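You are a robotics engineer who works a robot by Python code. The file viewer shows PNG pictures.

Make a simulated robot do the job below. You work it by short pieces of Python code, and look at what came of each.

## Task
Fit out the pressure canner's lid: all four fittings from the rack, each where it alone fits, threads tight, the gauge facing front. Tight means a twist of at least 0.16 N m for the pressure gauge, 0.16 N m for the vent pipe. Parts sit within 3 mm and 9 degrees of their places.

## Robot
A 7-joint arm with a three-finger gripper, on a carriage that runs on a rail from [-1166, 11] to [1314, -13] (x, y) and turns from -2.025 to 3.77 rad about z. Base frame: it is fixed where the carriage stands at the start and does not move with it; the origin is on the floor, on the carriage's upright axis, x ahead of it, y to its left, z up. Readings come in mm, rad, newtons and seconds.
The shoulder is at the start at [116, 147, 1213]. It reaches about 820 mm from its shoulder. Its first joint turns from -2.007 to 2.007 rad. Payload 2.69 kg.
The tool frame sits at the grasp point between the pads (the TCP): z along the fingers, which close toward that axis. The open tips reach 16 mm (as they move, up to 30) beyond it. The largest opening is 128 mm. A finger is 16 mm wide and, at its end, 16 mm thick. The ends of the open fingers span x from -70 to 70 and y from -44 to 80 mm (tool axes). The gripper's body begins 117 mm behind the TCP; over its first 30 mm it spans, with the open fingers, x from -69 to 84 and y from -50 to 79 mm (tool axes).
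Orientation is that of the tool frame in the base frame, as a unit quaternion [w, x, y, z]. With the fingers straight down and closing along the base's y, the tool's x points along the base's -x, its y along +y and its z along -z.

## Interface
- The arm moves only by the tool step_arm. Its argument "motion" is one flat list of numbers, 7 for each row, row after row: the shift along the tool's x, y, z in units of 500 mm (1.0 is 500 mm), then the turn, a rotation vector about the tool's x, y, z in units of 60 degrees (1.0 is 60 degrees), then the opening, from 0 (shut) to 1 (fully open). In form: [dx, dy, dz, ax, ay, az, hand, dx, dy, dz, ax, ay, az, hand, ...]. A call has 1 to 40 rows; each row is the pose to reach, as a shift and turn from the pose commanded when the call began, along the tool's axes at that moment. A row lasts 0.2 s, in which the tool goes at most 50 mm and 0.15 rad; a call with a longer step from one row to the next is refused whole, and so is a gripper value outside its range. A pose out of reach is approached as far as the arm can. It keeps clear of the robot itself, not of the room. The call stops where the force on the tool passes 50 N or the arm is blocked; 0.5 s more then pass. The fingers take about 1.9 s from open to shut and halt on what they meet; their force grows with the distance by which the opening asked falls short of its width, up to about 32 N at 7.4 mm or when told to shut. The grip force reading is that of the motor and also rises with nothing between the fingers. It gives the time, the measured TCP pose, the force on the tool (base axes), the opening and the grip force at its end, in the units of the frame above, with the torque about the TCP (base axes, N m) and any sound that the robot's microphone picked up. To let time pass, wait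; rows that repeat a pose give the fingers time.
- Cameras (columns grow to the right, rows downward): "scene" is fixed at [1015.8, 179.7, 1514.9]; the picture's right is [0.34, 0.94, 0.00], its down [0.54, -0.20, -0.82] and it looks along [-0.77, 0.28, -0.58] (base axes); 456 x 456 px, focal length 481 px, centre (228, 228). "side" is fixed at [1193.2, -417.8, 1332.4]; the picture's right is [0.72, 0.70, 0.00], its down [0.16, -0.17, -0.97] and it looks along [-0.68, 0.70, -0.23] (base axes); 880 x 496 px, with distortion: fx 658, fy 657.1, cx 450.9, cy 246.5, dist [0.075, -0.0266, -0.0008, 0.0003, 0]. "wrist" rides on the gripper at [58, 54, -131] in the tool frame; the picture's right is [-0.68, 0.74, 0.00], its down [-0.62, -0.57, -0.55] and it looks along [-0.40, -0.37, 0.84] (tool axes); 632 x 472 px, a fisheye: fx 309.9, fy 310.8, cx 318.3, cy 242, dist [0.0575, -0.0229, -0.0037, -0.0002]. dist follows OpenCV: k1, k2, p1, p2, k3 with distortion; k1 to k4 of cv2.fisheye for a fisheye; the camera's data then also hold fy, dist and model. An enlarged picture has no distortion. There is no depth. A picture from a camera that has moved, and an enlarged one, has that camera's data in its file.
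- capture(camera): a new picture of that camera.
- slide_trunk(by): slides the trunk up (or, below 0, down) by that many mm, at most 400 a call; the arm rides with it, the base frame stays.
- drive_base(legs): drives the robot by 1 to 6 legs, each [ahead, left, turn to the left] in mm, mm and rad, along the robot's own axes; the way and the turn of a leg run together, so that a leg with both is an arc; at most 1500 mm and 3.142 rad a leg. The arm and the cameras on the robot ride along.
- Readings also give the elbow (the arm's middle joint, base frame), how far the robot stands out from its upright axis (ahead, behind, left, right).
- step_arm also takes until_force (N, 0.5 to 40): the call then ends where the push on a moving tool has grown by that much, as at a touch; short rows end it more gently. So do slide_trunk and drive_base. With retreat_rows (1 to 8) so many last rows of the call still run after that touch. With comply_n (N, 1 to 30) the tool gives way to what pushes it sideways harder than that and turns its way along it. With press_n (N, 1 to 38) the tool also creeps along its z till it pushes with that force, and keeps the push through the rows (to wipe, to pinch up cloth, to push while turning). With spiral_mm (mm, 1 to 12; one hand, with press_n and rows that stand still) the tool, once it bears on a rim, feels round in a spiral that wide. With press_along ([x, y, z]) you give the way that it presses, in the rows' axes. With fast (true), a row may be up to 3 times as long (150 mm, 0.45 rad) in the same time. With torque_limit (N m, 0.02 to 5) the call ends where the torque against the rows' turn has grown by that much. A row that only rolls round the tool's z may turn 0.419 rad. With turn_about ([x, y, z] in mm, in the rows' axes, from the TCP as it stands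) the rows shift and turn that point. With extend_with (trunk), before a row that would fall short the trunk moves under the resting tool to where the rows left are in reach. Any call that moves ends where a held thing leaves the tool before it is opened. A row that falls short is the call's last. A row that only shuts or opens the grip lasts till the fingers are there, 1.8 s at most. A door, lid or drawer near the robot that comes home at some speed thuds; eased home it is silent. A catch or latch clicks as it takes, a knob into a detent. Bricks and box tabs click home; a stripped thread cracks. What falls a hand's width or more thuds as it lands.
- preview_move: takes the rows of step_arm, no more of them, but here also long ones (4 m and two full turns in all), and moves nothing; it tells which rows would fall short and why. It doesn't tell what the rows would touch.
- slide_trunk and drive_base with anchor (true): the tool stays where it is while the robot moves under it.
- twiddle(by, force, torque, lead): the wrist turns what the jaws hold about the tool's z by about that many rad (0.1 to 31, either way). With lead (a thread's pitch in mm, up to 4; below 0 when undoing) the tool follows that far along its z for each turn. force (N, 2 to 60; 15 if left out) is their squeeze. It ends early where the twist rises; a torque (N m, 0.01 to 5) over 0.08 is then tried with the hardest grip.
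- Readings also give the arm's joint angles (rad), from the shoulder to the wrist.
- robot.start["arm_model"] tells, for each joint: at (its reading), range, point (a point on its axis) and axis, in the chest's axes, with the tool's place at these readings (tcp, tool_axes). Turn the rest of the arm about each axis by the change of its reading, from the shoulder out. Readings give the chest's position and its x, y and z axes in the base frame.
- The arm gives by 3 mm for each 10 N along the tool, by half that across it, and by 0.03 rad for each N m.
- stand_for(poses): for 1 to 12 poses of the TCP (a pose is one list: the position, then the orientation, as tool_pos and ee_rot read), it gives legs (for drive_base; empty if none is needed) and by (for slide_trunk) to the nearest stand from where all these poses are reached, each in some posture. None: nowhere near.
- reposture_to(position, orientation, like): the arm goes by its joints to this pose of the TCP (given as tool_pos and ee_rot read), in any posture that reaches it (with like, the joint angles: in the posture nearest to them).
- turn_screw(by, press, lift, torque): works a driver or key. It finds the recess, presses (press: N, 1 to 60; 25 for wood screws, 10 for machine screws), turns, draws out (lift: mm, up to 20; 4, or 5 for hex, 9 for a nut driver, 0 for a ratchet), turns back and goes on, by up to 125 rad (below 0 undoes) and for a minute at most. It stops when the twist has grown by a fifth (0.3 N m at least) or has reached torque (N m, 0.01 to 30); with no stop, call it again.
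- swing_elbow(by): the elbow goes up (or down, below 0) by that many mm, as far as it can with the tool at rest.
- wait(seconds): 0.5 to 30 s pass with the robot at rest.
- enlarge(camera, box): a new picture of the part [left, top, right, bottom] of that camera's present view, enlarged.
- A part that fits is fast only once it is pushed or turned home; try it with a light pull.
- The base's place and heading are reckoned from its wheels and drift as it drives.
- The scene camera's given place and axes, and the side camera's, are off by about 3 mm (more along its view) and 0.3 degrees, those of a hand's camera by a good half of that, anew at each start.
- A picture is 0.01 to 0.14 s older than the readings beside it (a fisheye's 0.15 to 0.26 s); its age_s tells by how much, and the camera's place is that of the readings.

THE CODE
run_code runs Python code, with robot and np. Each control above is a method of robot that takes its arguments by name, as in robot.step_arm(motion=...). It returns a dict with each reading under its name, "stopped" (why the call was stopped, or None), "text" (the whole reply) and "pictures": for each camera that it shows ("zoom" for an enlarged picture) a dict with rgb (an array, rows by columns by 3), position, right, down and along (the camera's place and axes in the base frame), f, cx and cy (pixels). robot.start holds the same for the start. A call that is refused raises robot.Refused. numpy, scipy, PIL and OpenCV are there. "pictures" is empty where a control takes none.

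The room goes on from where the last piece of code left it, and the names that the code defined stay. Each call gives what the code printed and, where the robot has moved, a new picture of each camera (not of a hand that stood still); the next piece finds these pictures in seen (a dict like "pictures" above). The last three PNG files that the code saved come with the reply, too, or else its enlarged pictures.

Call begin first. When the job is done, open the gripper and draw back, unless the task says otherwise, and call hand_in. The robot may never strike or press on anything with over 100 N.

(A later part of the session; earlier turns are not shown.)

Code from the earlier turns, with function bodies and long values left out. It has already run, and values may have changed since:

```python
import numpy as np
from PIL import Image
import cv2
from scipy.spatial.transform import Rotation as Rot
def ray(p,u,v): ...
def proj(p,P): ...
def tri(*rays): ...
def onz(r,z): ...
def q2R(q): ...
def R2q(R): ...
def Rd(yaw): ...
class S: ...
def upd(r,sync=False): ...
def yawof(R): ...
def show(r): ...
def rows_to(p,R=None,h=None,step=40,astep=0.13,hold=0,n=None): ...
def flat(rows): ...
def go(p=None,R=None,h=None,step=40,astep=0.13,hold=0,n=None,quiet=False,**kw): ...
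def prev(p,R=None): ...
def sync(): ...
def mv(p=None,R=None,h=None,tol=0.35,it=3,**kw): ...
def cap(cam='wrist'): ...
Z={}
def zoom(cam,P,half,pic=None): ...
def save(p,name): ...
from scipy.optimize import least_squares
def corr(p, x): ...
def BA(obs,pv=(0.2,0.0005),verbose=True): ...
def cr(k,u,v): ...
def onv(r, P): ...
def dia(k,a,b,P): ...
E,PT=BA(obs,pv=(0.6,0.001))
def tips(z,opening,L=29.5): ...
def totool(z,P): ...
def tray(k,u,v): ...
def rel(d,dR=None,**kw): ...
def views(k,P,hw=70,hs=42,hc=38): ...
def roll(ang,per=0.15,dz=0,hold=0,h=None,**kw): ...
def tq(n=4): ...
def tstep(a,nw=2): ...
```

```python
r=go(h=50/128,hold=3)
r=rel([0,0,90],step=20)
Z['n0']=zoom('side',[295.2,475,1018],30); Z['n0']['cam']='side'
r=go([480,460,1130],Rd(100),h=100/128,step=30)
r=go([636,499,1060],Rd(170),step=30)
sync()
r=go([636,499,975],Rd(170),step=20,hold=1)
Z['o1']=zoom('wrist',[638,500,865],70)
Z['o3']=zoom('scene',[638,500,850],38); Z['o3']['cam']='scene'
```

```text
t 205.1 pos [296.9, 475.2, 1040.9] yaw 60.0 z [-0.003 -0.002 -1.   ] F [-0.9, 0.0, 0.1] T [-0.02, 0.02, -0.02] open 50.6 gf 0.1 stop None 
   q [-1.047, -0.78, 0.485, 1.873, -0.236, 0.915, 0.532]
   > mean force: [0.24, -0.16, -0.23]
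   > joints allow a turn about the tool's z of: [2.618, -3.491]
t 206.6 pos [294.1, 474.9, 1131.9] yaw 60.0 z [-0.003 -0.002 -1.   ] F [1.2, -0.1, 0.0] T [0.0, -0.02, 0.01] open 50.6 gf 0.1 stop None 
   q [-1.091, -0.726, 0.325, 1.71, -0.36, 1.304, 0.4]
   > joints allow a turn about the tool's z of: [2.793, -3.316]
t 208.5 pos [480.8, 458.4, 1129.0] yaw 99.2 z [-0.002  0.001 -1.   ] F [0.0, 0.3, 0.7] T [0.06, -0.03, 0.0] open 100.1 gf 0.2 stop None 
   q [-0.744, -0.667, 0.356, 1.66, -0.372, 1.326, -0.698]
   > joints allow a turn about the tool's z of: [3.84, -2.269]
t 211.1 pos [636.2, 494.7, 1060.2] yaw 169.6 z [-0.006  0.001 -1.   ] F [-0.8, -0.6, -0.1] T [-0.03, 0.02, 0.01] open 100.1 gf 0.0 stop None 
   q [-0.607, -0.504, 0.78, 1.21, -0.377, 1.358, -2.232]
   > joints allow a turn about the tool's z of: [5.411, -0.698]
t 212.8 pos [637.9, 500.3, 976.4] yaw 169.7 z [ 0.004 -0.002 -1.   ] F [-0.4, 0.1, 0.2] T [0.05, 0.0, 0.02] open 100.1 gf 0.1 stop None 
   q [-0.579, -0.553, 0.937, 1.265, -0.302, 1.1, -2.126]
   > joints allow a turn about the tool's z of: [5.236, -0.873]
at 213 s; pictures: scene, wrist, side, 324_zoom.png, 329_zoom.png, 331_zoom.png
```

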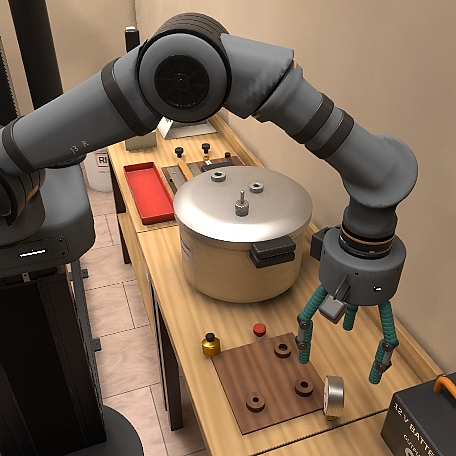

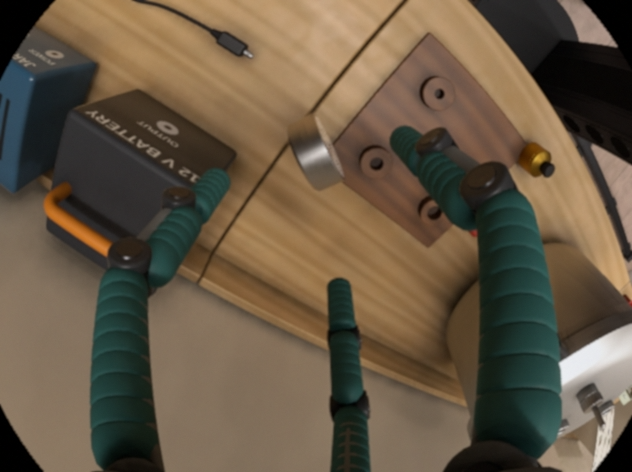

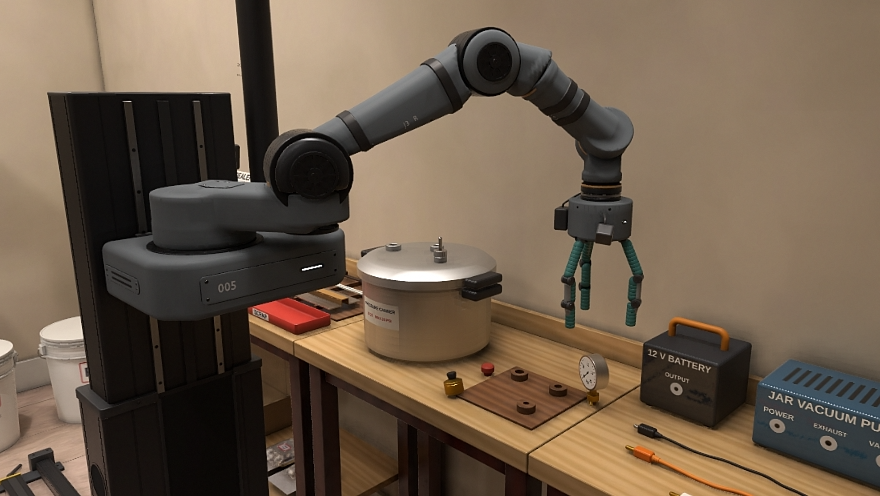

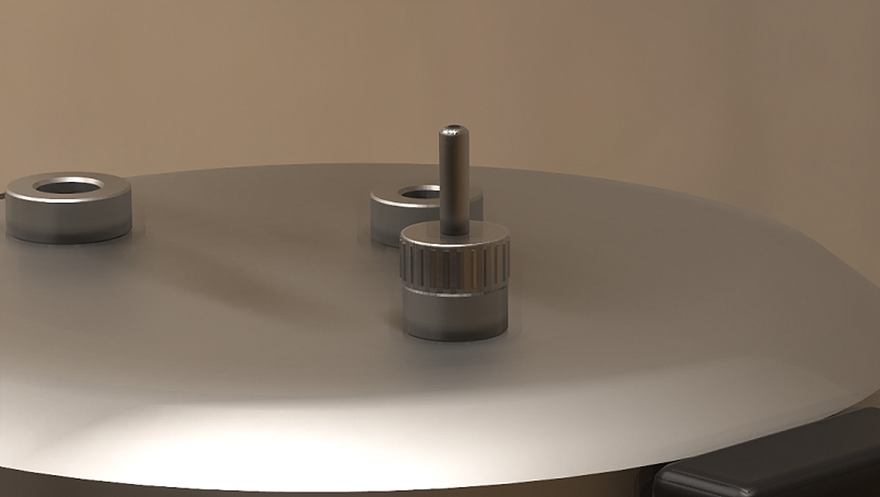

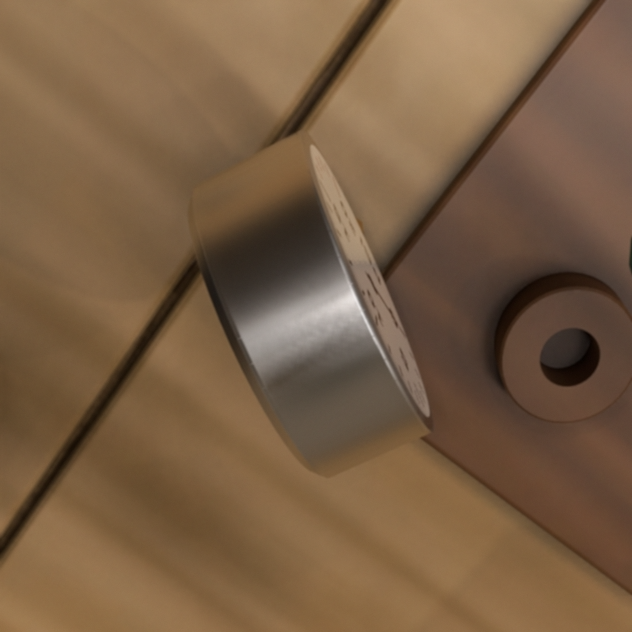

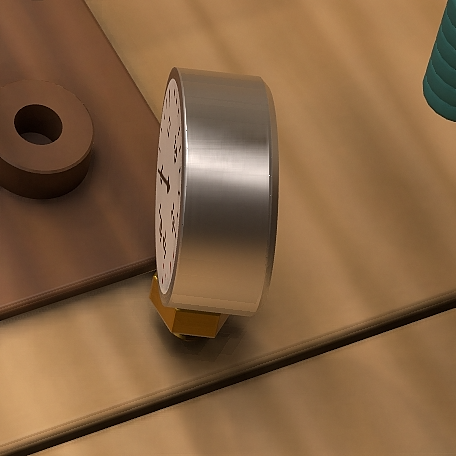

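```python
from scipy.spatial import ConvexHull
def gauge_pts(x,n=120,tilt=None):
    c=x[:3]; a=np.radians(x[3]); Rr=x[4]; T=x[5]
    nrm=np.array([np.cos(a),np.sin(a),0]); u=np.array([-np.sin(a),np.cos(a),0]); w=np.array([0,0,1.])
    if tilt is not None:
        Q=Rot.from_rotvec([tilt[0],tilt[1],0]); nrm,u,w=Q.apply(nrm),Q.apply(u),Q.apply(w)
    th=np.linspace(0,2*np.pi,n,endpoint=False)
    ring=Rr*(np.cos(th)[:,None]*u+np.sin(th)[:,None]*w)
    return c+ring+nrm*T/2, c+ring-nrm*T/2, c+nrm*T/2
def sil_res(k,pts,P):
    uv=proj(corr(Z[k],E),P); h=ConvexHull(uv)
    pts=np.array(pts,float)
    return (pts@h.equations[:,:2].T+h.equations[:,2]).max(1)
sil={'F':[(329,150),(341,95),(365,74),(455,61),(500,88),(527,135),(540,200),(533,260),(510,300),(345,245),(375,298),(470,315)],
'o1':[(250,158),(305,131),(190,215),(200,275),(250,390),(300,465),(380,457),(432,425),(410,340),(350,205)],
'o3':[(215,71),(166,95),(156,160),(156,250),(163,295),(215,313),(272,270),(280,180),(274,105)],
'a3':[(206,290),(212,232),(225,395),(265,465),(340,467),(420,420),(431,370)]}
hub=[('F',389,198),('o3',165,182),('a3',250,346)]
def res(x):
    f_,b_,hc=gauge_pts(x); out=[]
    for k in sil: out+=list(sil_res(k,sil[k],np.r_[f_,b_]))
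    return out
s=least_squares(res,[638,501,862,-118,31,24]); GX=s.x; print(GX.round(2),np.round(s.fun,1))
print(tri(*[cr(*h) for h in hub]),gauge_pts(GX)[2])
def overlay(k,sets,name):
    im=Z[k]['rgb'].copy()
    for P in sets:
        for u,v in proj(corr(Z[k],E),P): cv2.circle(im,(int(round(u)),int(round(v))),1,(0,255,0),-1)
    Image.fromarray(im).save(name)
f_,b_,hc=gauge_pts(GX)
axis=np.array([[GX[0],GX[1],z] for z in np.arange(800,830,2)])
for k in ('F','o1','o3'): overlay(k,[f_,b_,axis],'ov_'+k+'.png')
```

```text
[ 640.15  498.84  862.39 -117.47   29.59   23.26] [ -0.1   1.4   1.3   1.7   0.5   1.6  -0.6  -5.2  -6.6  -2.2  -4.2  -0.5
   2.9   1.8   1.3   6.8   6.1   3.    1.5  -3.3   0.9  -1.4   0.9  -2.3
   0.4  -1.5  -3.9   3.2   2.4   4.    1.5   4.7   4.8   4.4   1.3   1.9
 -11.2 -10. ]
(array([634.3, 487.6, 862.7]), [0.67, 0.26, 0.76]) [634.78459016 488.51811873 862.39270746]
at 213 s; pictures: ov_F.png, ov_o1.png, ov_o3.png
```

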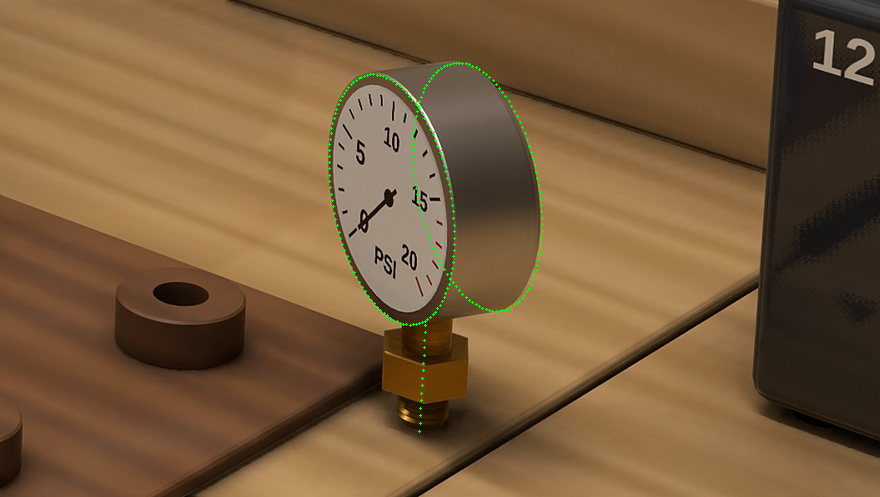

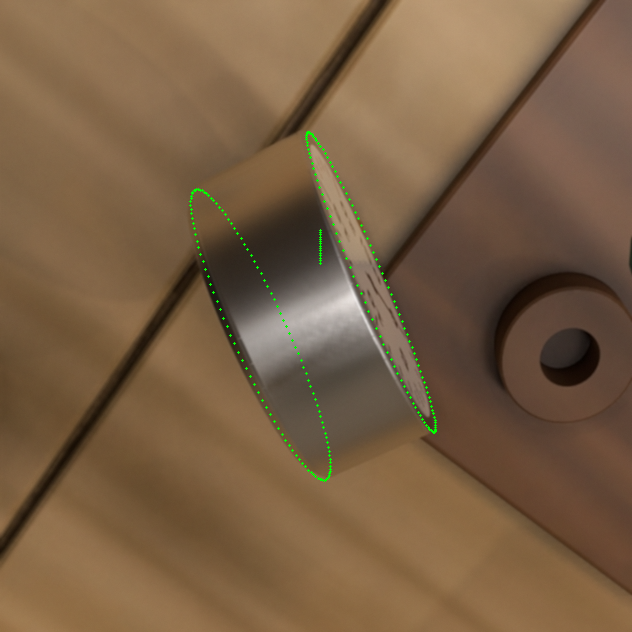

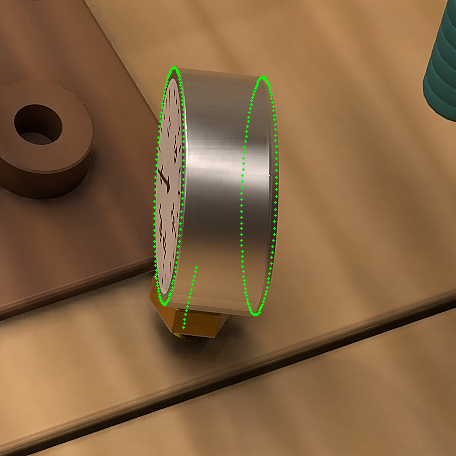

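```python
w=cap()
wc=corr(w,E)
print('battery corner',onz(ray(wc,237,153),802), 'top corner',tri(ray(wc,68,108),ray(corr(dict(robot.start['pictures']['side'],cam='side'),E),727,364)))
sp=corr(dict(robot.start['pictures']['side'],cam='side'),E)
print(onz(ray(sp,641,401),802),onz(ray(sp,712,427),802))
r=go([643.4,505.1,940],Rd(152.5),h=64/128,step=12,hold=2)
views('p',[640,499,880],hw=75,hs=50,hc=42)
```

```text
battery corner [696.34678069 562.2976713  802.        ] top corner (array([828.2, 561.4, 913.8]), [4.86, 4.86])
[691.88359436 570.9454465  802.        ] [815.04146049 570.26469197 802.        ]
t 214.2 pos [644.9, 505.3, 939.5] yaw 152.1 z [ 0.004  0.001 -1.   ] F [-0.5, -0.4, 0.7] T [-0.01, 0.01, -0.02] open 63.8 gf 0.1 stop None 
   q [-0.599, -0.515, 1.033, 1.223, -0.281, 1.031, -1.815]
   > mean force: [-0.28, -0.06, -0.15]
   > joints allow a turn about the tool's z of: [4.887, -1.047]
at 214 s; pictures: scene, wrist, side, 336_zoom.png, 338_zoom.png, 340_zoom.png
```

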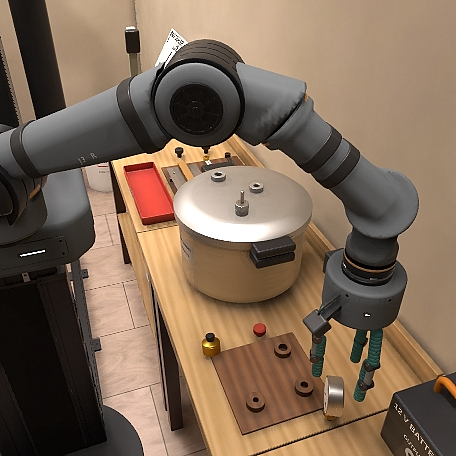

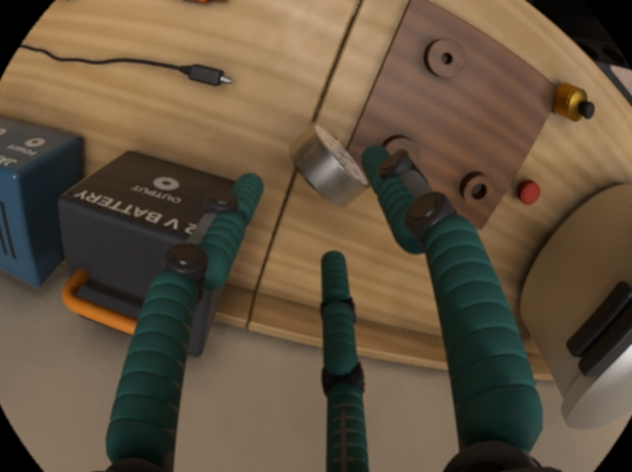

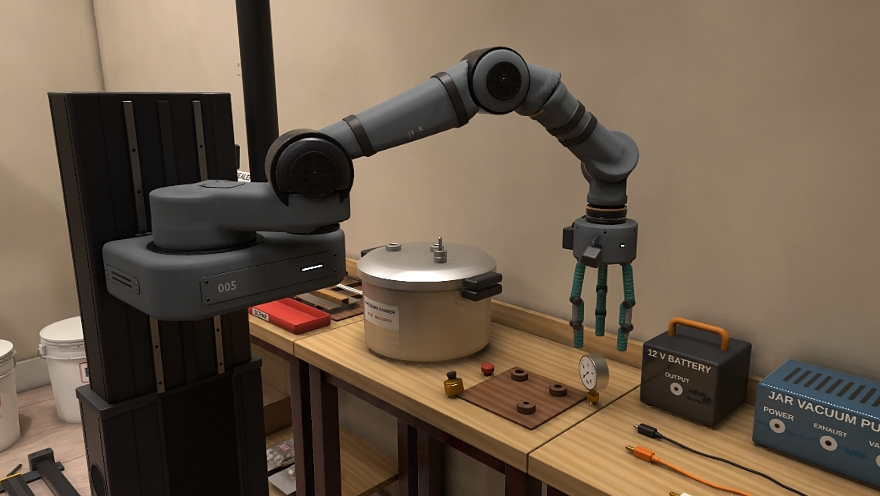

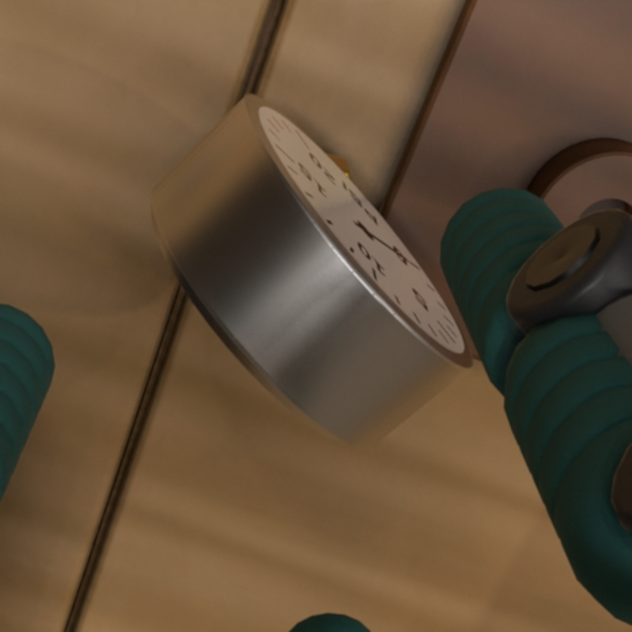

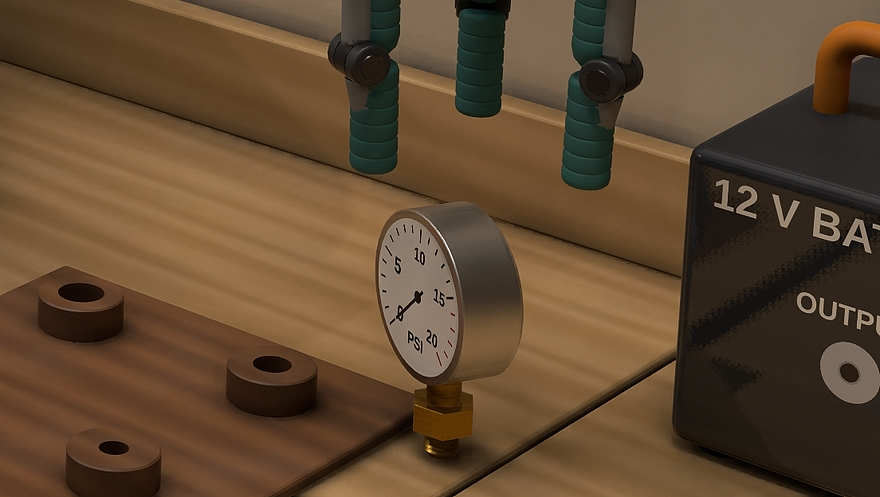

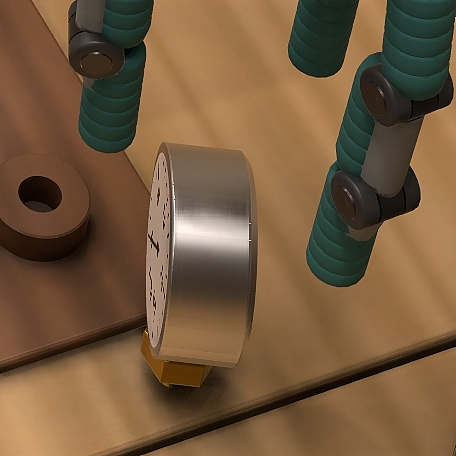

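```python
T=[tri(cr('p2',*a_),cr('p3',*b_)) for a_,b_ in [((374,165),(107,135)),((478,109),(316,60)),((586,180),(335,267))]]
print(T,np.mean([t[0] for t in T],0))
r=rel([-1.0,0,-64],dR=Rot.from_euler('z',0.4,degrees=True),step=8,hold=1)
views('q',[640,499,868],hw=85,hs=42,hc=38)
```

```text
[(array([627.5, 468.7, 914.5]), [0.42, 0.42]), (array([624.5, 538.2, 914.2]), [0.5, 0.5]), (array([686.3, 504.9, 915.5]), [0.48, 0.48])] [646.1        503.93333333 914.73333333]
t 216.5 pos [644.5, 504.8, 877.0] yaw 152.7 z [ 0.004 -0.001 -1.   ] F [-0.7, -0.8, 0.4] T [0.01, 0.02, -0.01] open 63.8 gf 0.0 stop None 
   q [-0.602, -0.515, 1.182, 1.187, -0.243, 0.899, -1.782]
   > joints allow a turn about the tool's z of: [4.887, -1.222]
at 216 s; pictures: scene, wrist, side, 344_zoom.png, 346_zoom.png, 348_zoom.png
```

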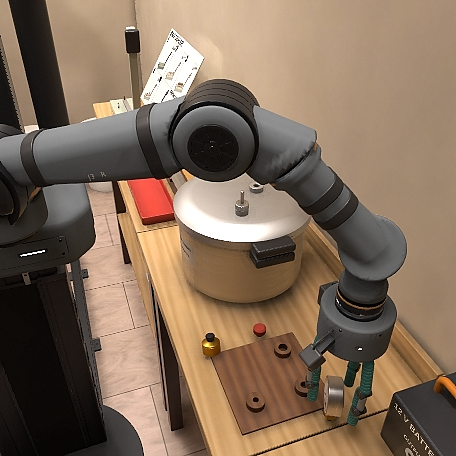

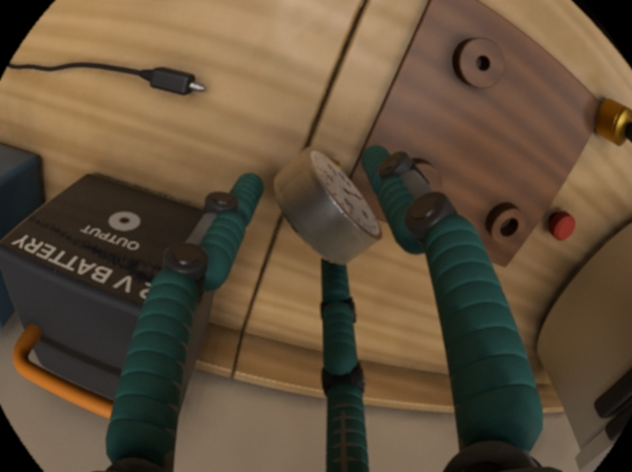

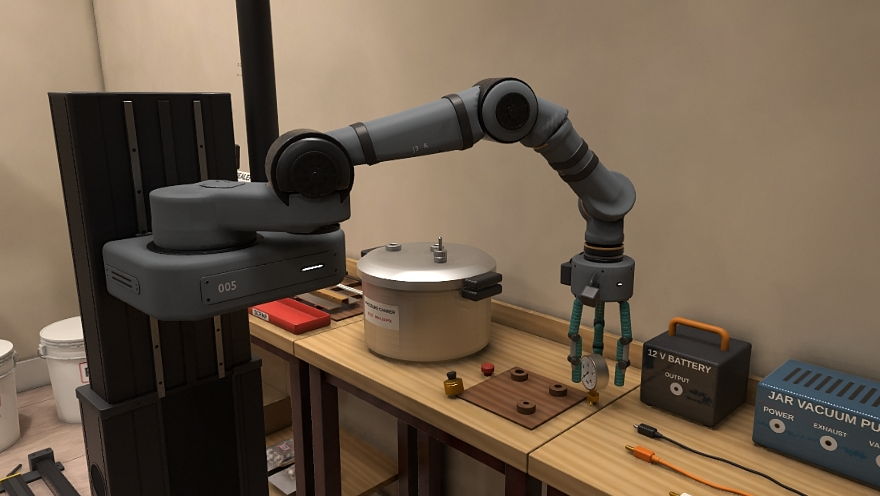

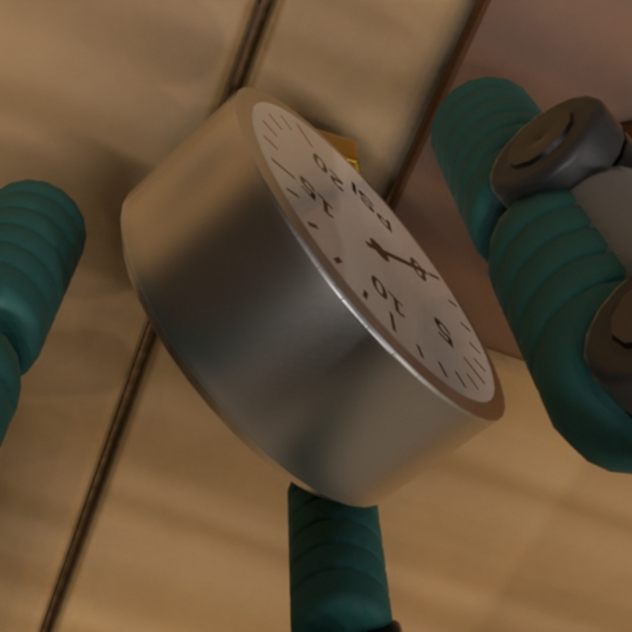

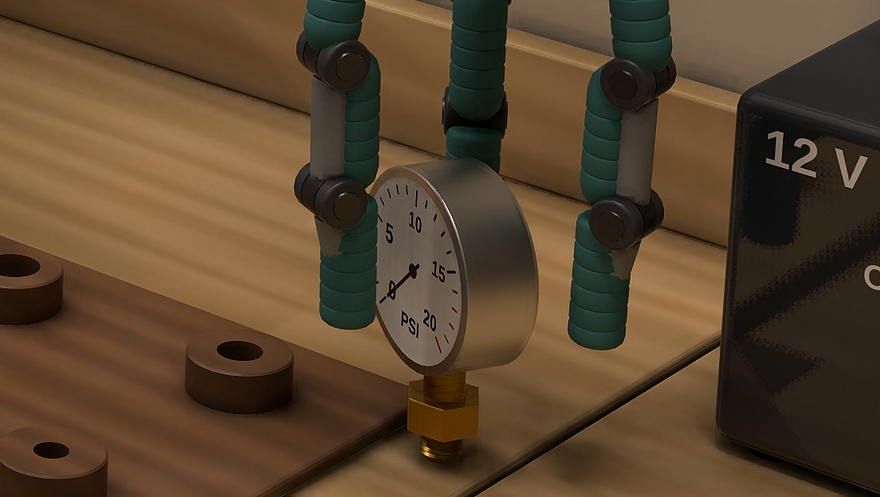

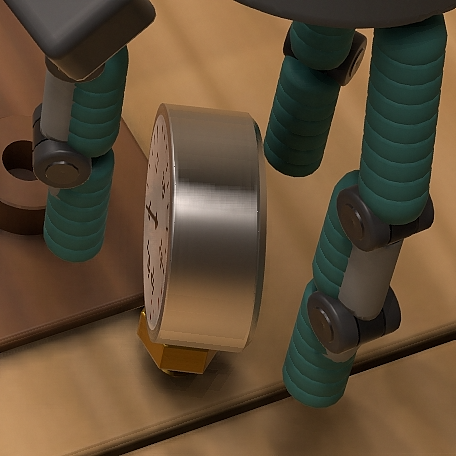

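```python
tA=tri(cr('q2',347,318),cr('q3',73,243)); tC=tri(cr('q2',596.5,338),cr('q3',314,386)); tB=onz(cr('q3',293.5,160),(tA[0][2]+tC[0][2])/2)
print(tA,tC,tB); cen=(tA[0]+tC[0]+tB)/3; print('centre',cen,'gauge in tool',S.R.inv().apply(np.array([640.3,499.0,862.4])-cen))
sil['q1']=[(180,147),(238,92),(121,220),(135,290),(200,400),(290,478),(365,506),(440,458),(503,415),(490,355),(290,110),(400,222)]
def fitw(k,z0,a0=-117.5,c0=(640,499)):
    def res(x):
        f_,b_,hc=gauge_pts([x[0],x[1],z0,x[2],30,24])
        f2,b2,_=gauge_pts([x[0],x[1],z0,x[2],28,24]); n_=(f_-b_)[0]/24
        return sil_res(k,sil[k],np.r_[f_-0.7*n_,b_+2*n_,b2,f2])
    s=least_squares(res,[c0[0],c0[1],a0]); print(s.x.round(2),s.fun.round(1)); 
    print('in tool',totool(Z[k],[s.x[0],s.x[1],z0]).round(2),'rel yaw',s.x[2]-(yawof(Z[k]['tR'])+90-360)); return s.x
fitw('q1',860);fitw('q1',862.4)
```

```text
(array([626.5, 469. , 851.5]), [0.68, 0.68]) (array([684.7, 506.6, 852.1]), [0.68, 0.68]) [624.540177  538.2728454 851.8      ]
centre [645.24672567 504.6242818  851.8       ] gauge in tool [ -1.8415256    7.26026336 -10.6       ]
[ 639.87  500.42 -116.22] [ 1.5  2.3  1.6  0.3  4.3  1.8  3.2  0.7  4.3  1.9  5.  -0.5]
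in tool [-2.18  6.03 16.99] rel yaw 1.07441196843817
[ 640.27  499.3  -116.88] [-1.4 -1.4 -0.3 -0.8  2.6 -1.2 -0.8 -3.2  0.4  1.   1.3 -2. ]
in tool [-1.29  6.85 14.59] rel yaw 0.4128452419211186
at 216 s; pictures: none, as the robot has not moved
```

```python
r=rel([-1.6,0.8,-2.5],dR=Rot.from_euler('z',0.5,degrees=True),n=2,hold=1)
r=go(h=45/128,hold=3)
views('q',[640,499,868],hw=85,hs=42,hc=38)
```

```text
t 217.1 pos [643.5, 504.8, 873.0] yaw 153.2 z [ 0.001 -0.002 -1.   ] F [0.5, -0.5, -0.3] T [0.0, -0.02, -0.01] open 63.8 gf 0.0 stop None 
   q [-0.602, -0.517, 1.189, 1.185, -0.241, 0.894, -1.787]
   > joints allow a turn about the tool's z of: [4.887, -1.222]
t 218.5 pos [641.6, 506.1, 873.9] yaw 153.2 z [ 0.001 -0.002 -1.   ] F [0.2, 0.7, -0.4] T [-0.02, 0.03, 0.04] open 45.0 gf 0.1 stop None 
   q [-0.606, -0.513, 1.19, 1.178, -0.243, 0.899, -1.789]
   > mean force: [0.06, -0.03, -0.05]
   > joints allow a turn about the tool's z of: [4.887, -1.222]
at 219 s; pictures: scene, wrist, side, 353_zoom.png, 355_zoom.png, 357_zoom.png
```

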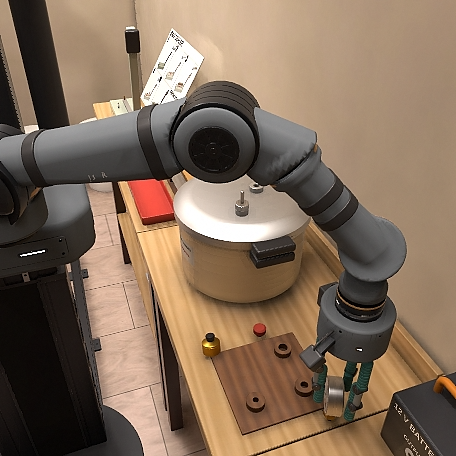

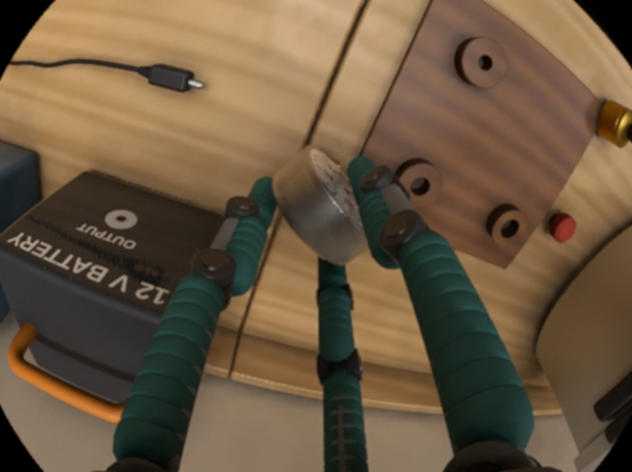

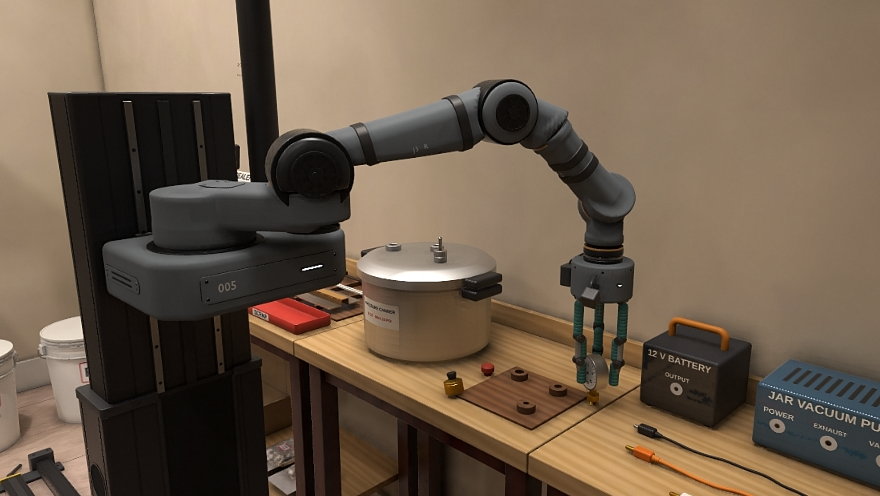

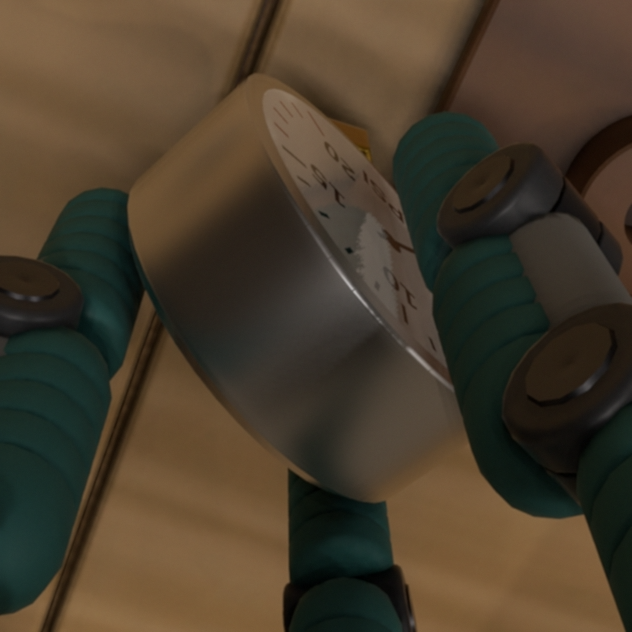

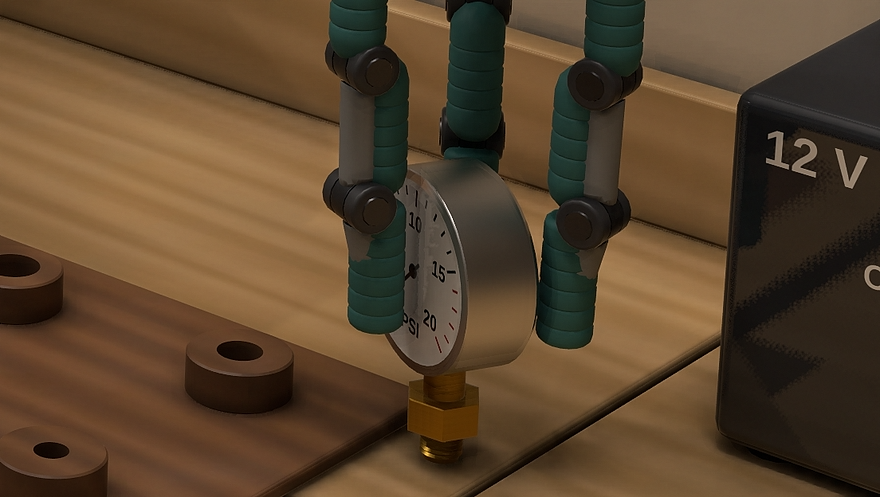

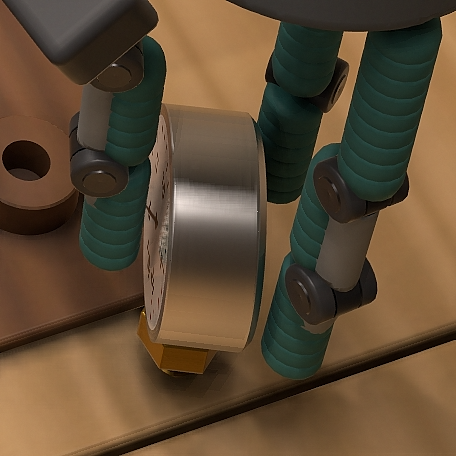

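```python
r=go(h=35/128,hold=2)
r=go(h=0,hold=2)
if r['opening']>32:
    r=rel([0,0,30],step=6,hold=2)
views('r',np.array(r['tool_pos'])+[-3,-6,-15],hw=85,hs=42,hc=42)
```

```text
t 219.5 pos [641.5, 506.0, 873.9] yaw 153.2 z [ 0.001 -0.002 -1.   ] F [-0.3, -1.6, 0.3] T [-0.01, 0.01, 0.03] open 37.5 gf 5.7 stop None 
   q [-0.606, -0.513, 1.192, 1.178, -0.243, 0.899, -1.791]
   > mean force: [-0.4, -0.14, 0.16]
   > joints allow a turn about the tool's z of: [4.887, -1.222]
t 220.7 pos [641.4, 505.9, 873.7] yaw 153.2 z [ 0.001 -0.002 -1.   ] F [0.2, -0.4, 0.0] T [0.0, -0.01, -0.01] open 36.6 gf 28.2 stop None 
   q [-0.606, -0.513, 1.192, 1.178, -0.243, 0.901, -1.791]
   > mean force: [-0.13, -0.14, 0.17]
   > joints allow a turn about the tool's z of: [4.887, -1.222]
t 222.2 pos [643.3, 507.5, 902.6] yaw 153.2 z [ 0.001 -0.002 -1.   ] F [-0.2, -0.2, -1.0] T [0.03, 0.0, 0.0] open 36.6 gf 28.2 stop None 
   q [-0.602, -0.517, 1.119, 1.203, -0.258, 0.958, -1.806]
   > mean force: [0.49, 0.16, -0.99]
   > joints allow a turn about the tool's z of: [4.887, -1.222]
at 222 s; pictures: scene, wrist, side, 363_zoom.png, 365_zoom.png, 367_zoom.png
```

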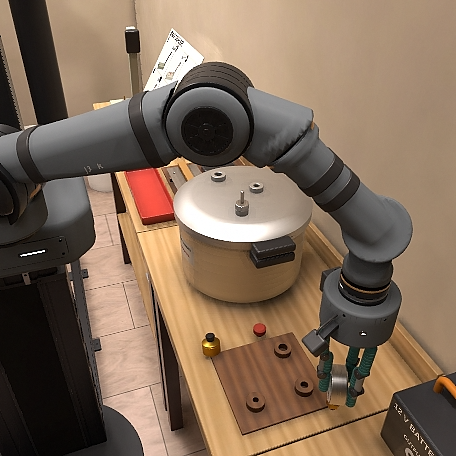

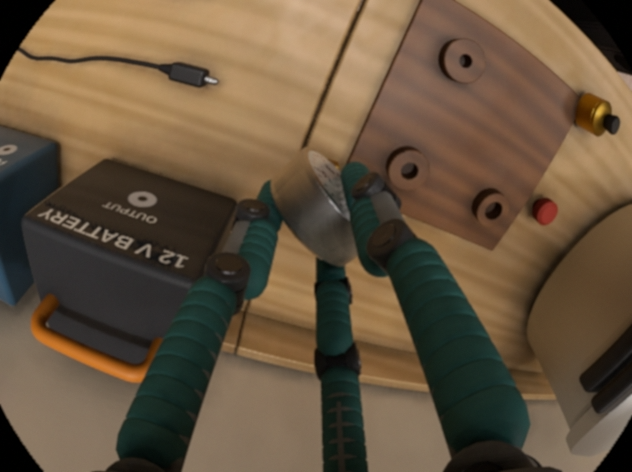

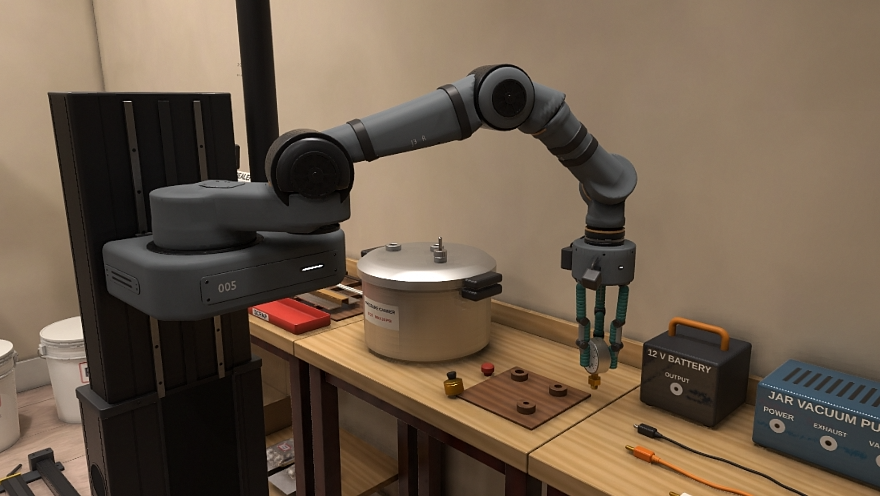

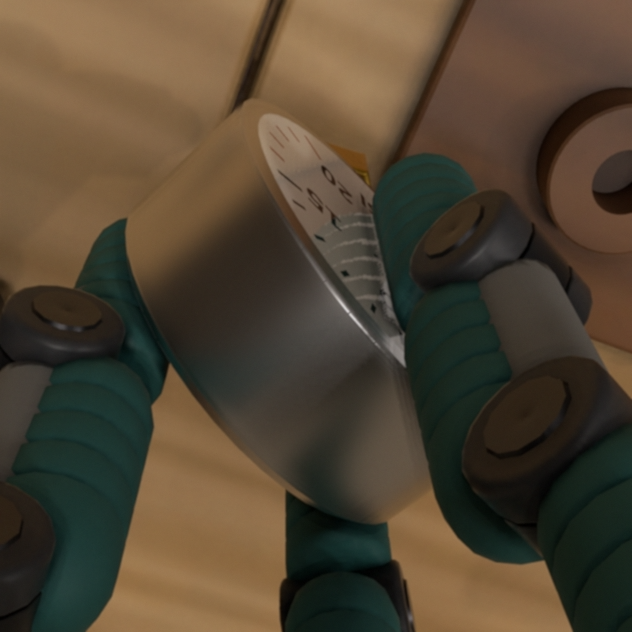

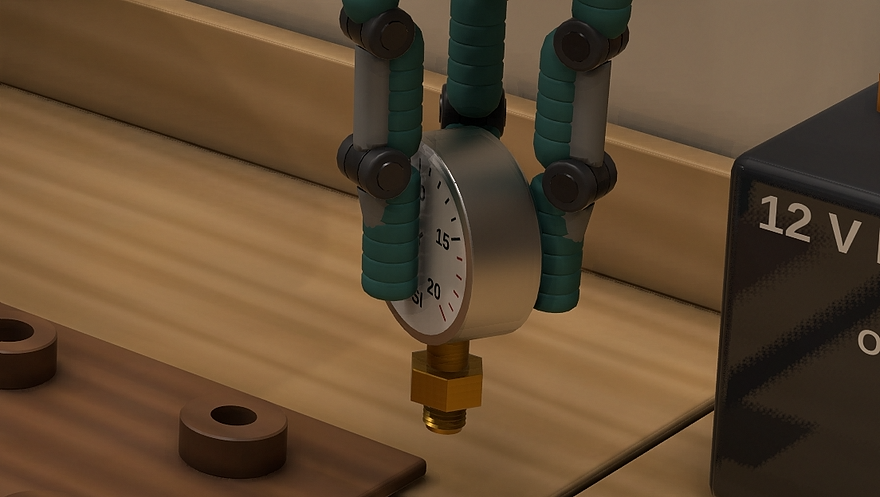

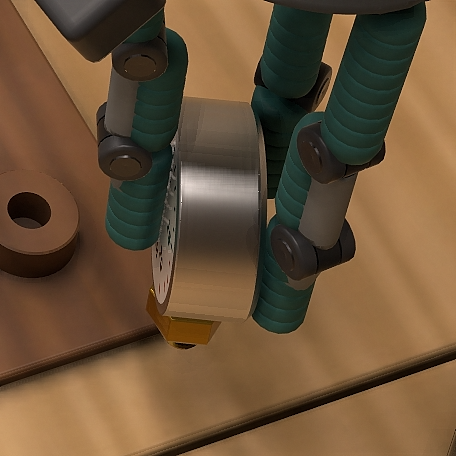

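```python
print('backsplash foot',onz(ray(sp,600,356),802),onz(cr('p2',400,172),802),onz(cr('p2',680,275),802))
print('thread end in tool',totool(Z['r2'],tri(cr('r2',444,426),cr('r3',183,335))[0]))
OFF=np.array([0,6.5,0])
def tcp_for(P,R,off=None):
    off=OFF if off is None else off
    return np.array(P,float)-R.apply(off)
r=go([640,500,1150],step=25,quiet=True)
r=go([420,510,1160],Rd(170),step=25,quiet=True)
r=go(tcp_for([223.6,535.6,1150],Rd(60)),Rd(60),step=25,hold=1)
sync()
r=go(tcp_for([223.6,535.6,1096],Rd(60)),Rd(60),step=12,hold=2)
views('s',[223.6,535.6,1035],hw=85,hs=36,hc=38)
```

```text
backsplash foot [536.61239997 690.77404009 802.        ] [488.54602334 706.16819654 802.        ] [625.20079557 694.02059863 802.        ]
thread end in tool [ 1.78567895  6.8641395  70.01474801]
t 230.9 pos [230.5, 533.7, 1148.2] yaw 59.8 z [ 0.006  0.001 -1.   ] F [0.2, 0.3, -0.2] T [0.03, -0.01, 0.01] open 36.6 gf 28.5 stop None 
   q [-1.208, -0.702, 0.543, 1.276, -0.475, 1.58, 0.396]
   > joints allow a turn about the tool's z of: [2.618, -3.316]
t 232.3 pos [229.6, 533.1, 1095.5] yaw 60.0 z [ 0.001  0.003 -1.   ] F [0.5, 0.5, -1.0] T [-0.04, 0.01, -0.01] open 36.6 gf 28.3 stop None 
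   q [-1.145, -0.78, 0.6, 1.396, -0.382, 1.349, 0.499]
   > mean force: [0.05, 0.25, -1.46]
   > joints allow a turn about the tool's z of: [2.618, -3.491]
at 232 s; pictures: scene, wrist, side, 374_zoom.png, 376_zoom.png, 378_zoom.png
```

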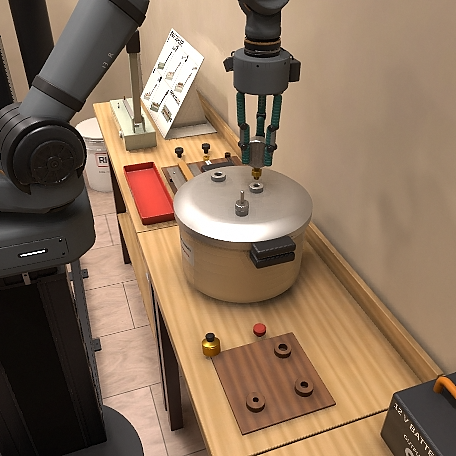

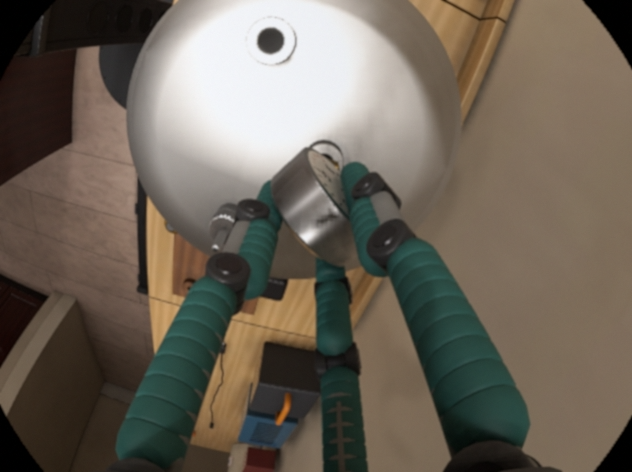

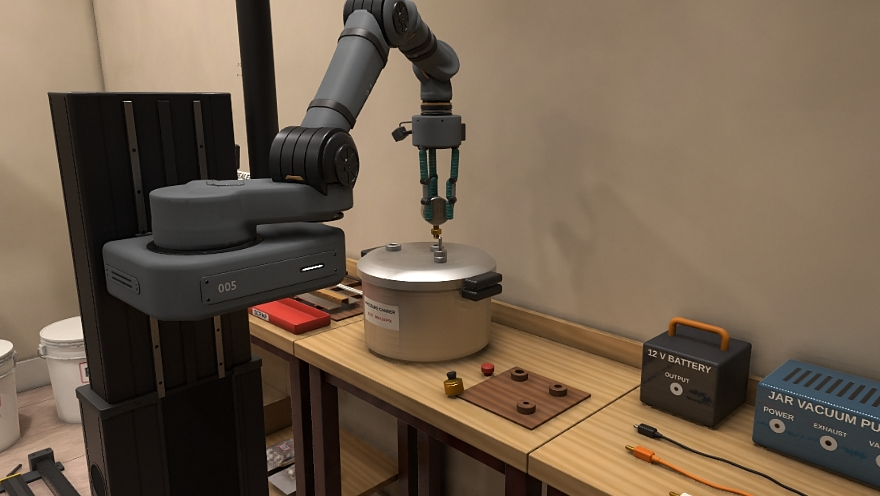

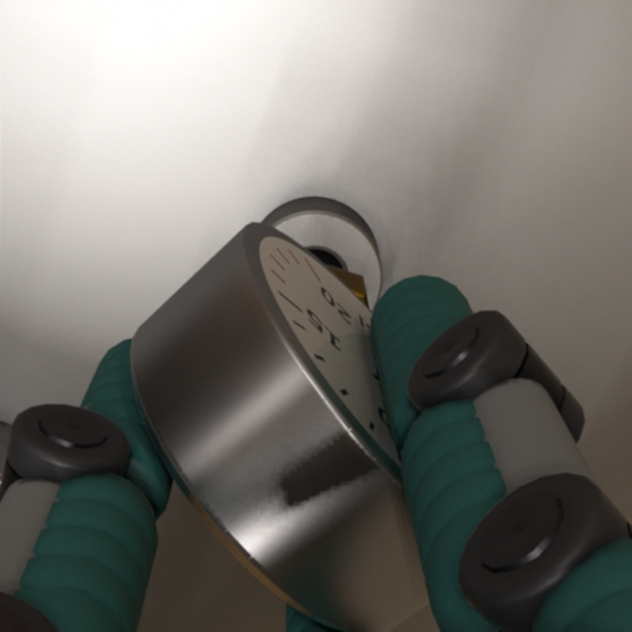

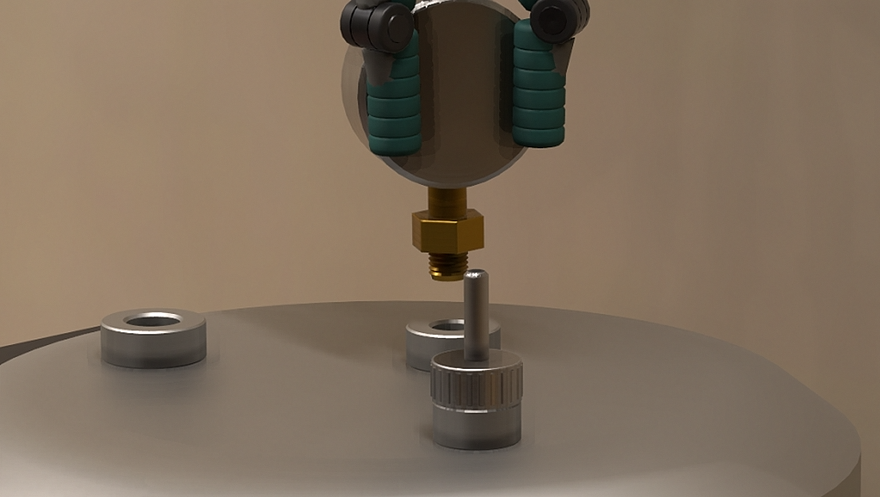

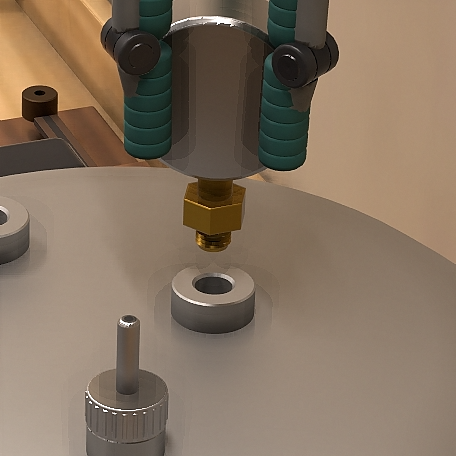

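```python
e1=tri(cr('s2',448.5,277),cr('s3',212.5,241.5)); ph=tri(cr('s2',453.5,325),cr('s3',213,284))
tb=tri(cr('s2',394.5,150),cr('s3',148,147));tc=tri(cr('s2',538.5,142),cr('s3',283,158))
print(e1,ph,tb,tc,totool(Z['s2'],e1[0]))
m=(tb[0]+tc[0])/2; print('rel to fingers',Z['s2']['tR'].inv().apply(e1[0]-m)+[0,-13.2,0])
def turn(ang,off=None,per=0.14,dz=0,hold=0,**kw):
    off=OFF if off is None else off
    n=max(1,int(np.ceil(abs(ang)/per)))
    rows=[[0,0,dz*i/n/500,0,0,ang*i/n/(np.pi/3),S.h] for i in range(1,n+1)]
    rows+=[rows[-1]]*hold
    r=robot.step_arm(motion=flat(rows),turn_about=[float(x) for x in off],**kw)
    upd(r,True); show(r); print('   stem at',(S.p+S.R.apply(off)).round(1)); return r
r=turn(-np.pi,hold=2)
views('t',[223.6,535.6,1035],hw=85,hs=36,hc=38)
```

```text
(array([ 221. ,  536.2, 1022. ]), [0.46, 0.46]) (array([ 224.1,  535.5, 1007.2]), [0.14, 0.14]) (array([ 226.5,  508.5, 1066.4]), [0.18, 0.18]) (array([ 248.6,  547.7, 1066.5]), [0.25, 0.25]) [ 1.81590607  8.94405445 73.50188008]
rel to fingers [ 1.38118341  5.15021001 44.45983721]
t 237.8 pos [217.6, 539.6, 1096.2] yaw -120.2 z [-0.002  0.003 -1.   ] F [-0.3, -0.1, -0.3] T [-0.05, 0.01, 0.03] open 36.6 gf 28.3 stop None 
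   q [-1.105, -0.848, 0.656, 1.29, -0.403, 1.41, -2.635]
   > mean force: [-0.2, 0.16, -1.24]
   > joints allow a turn about the tool's z of: [5.585, -0.349]
   stem at [ 223.2  536.3 1096.2]
at 238 s; pictures: scene, wrist, side, 382_zoom.png, 384_zoom.png, 386_zoom.png
```

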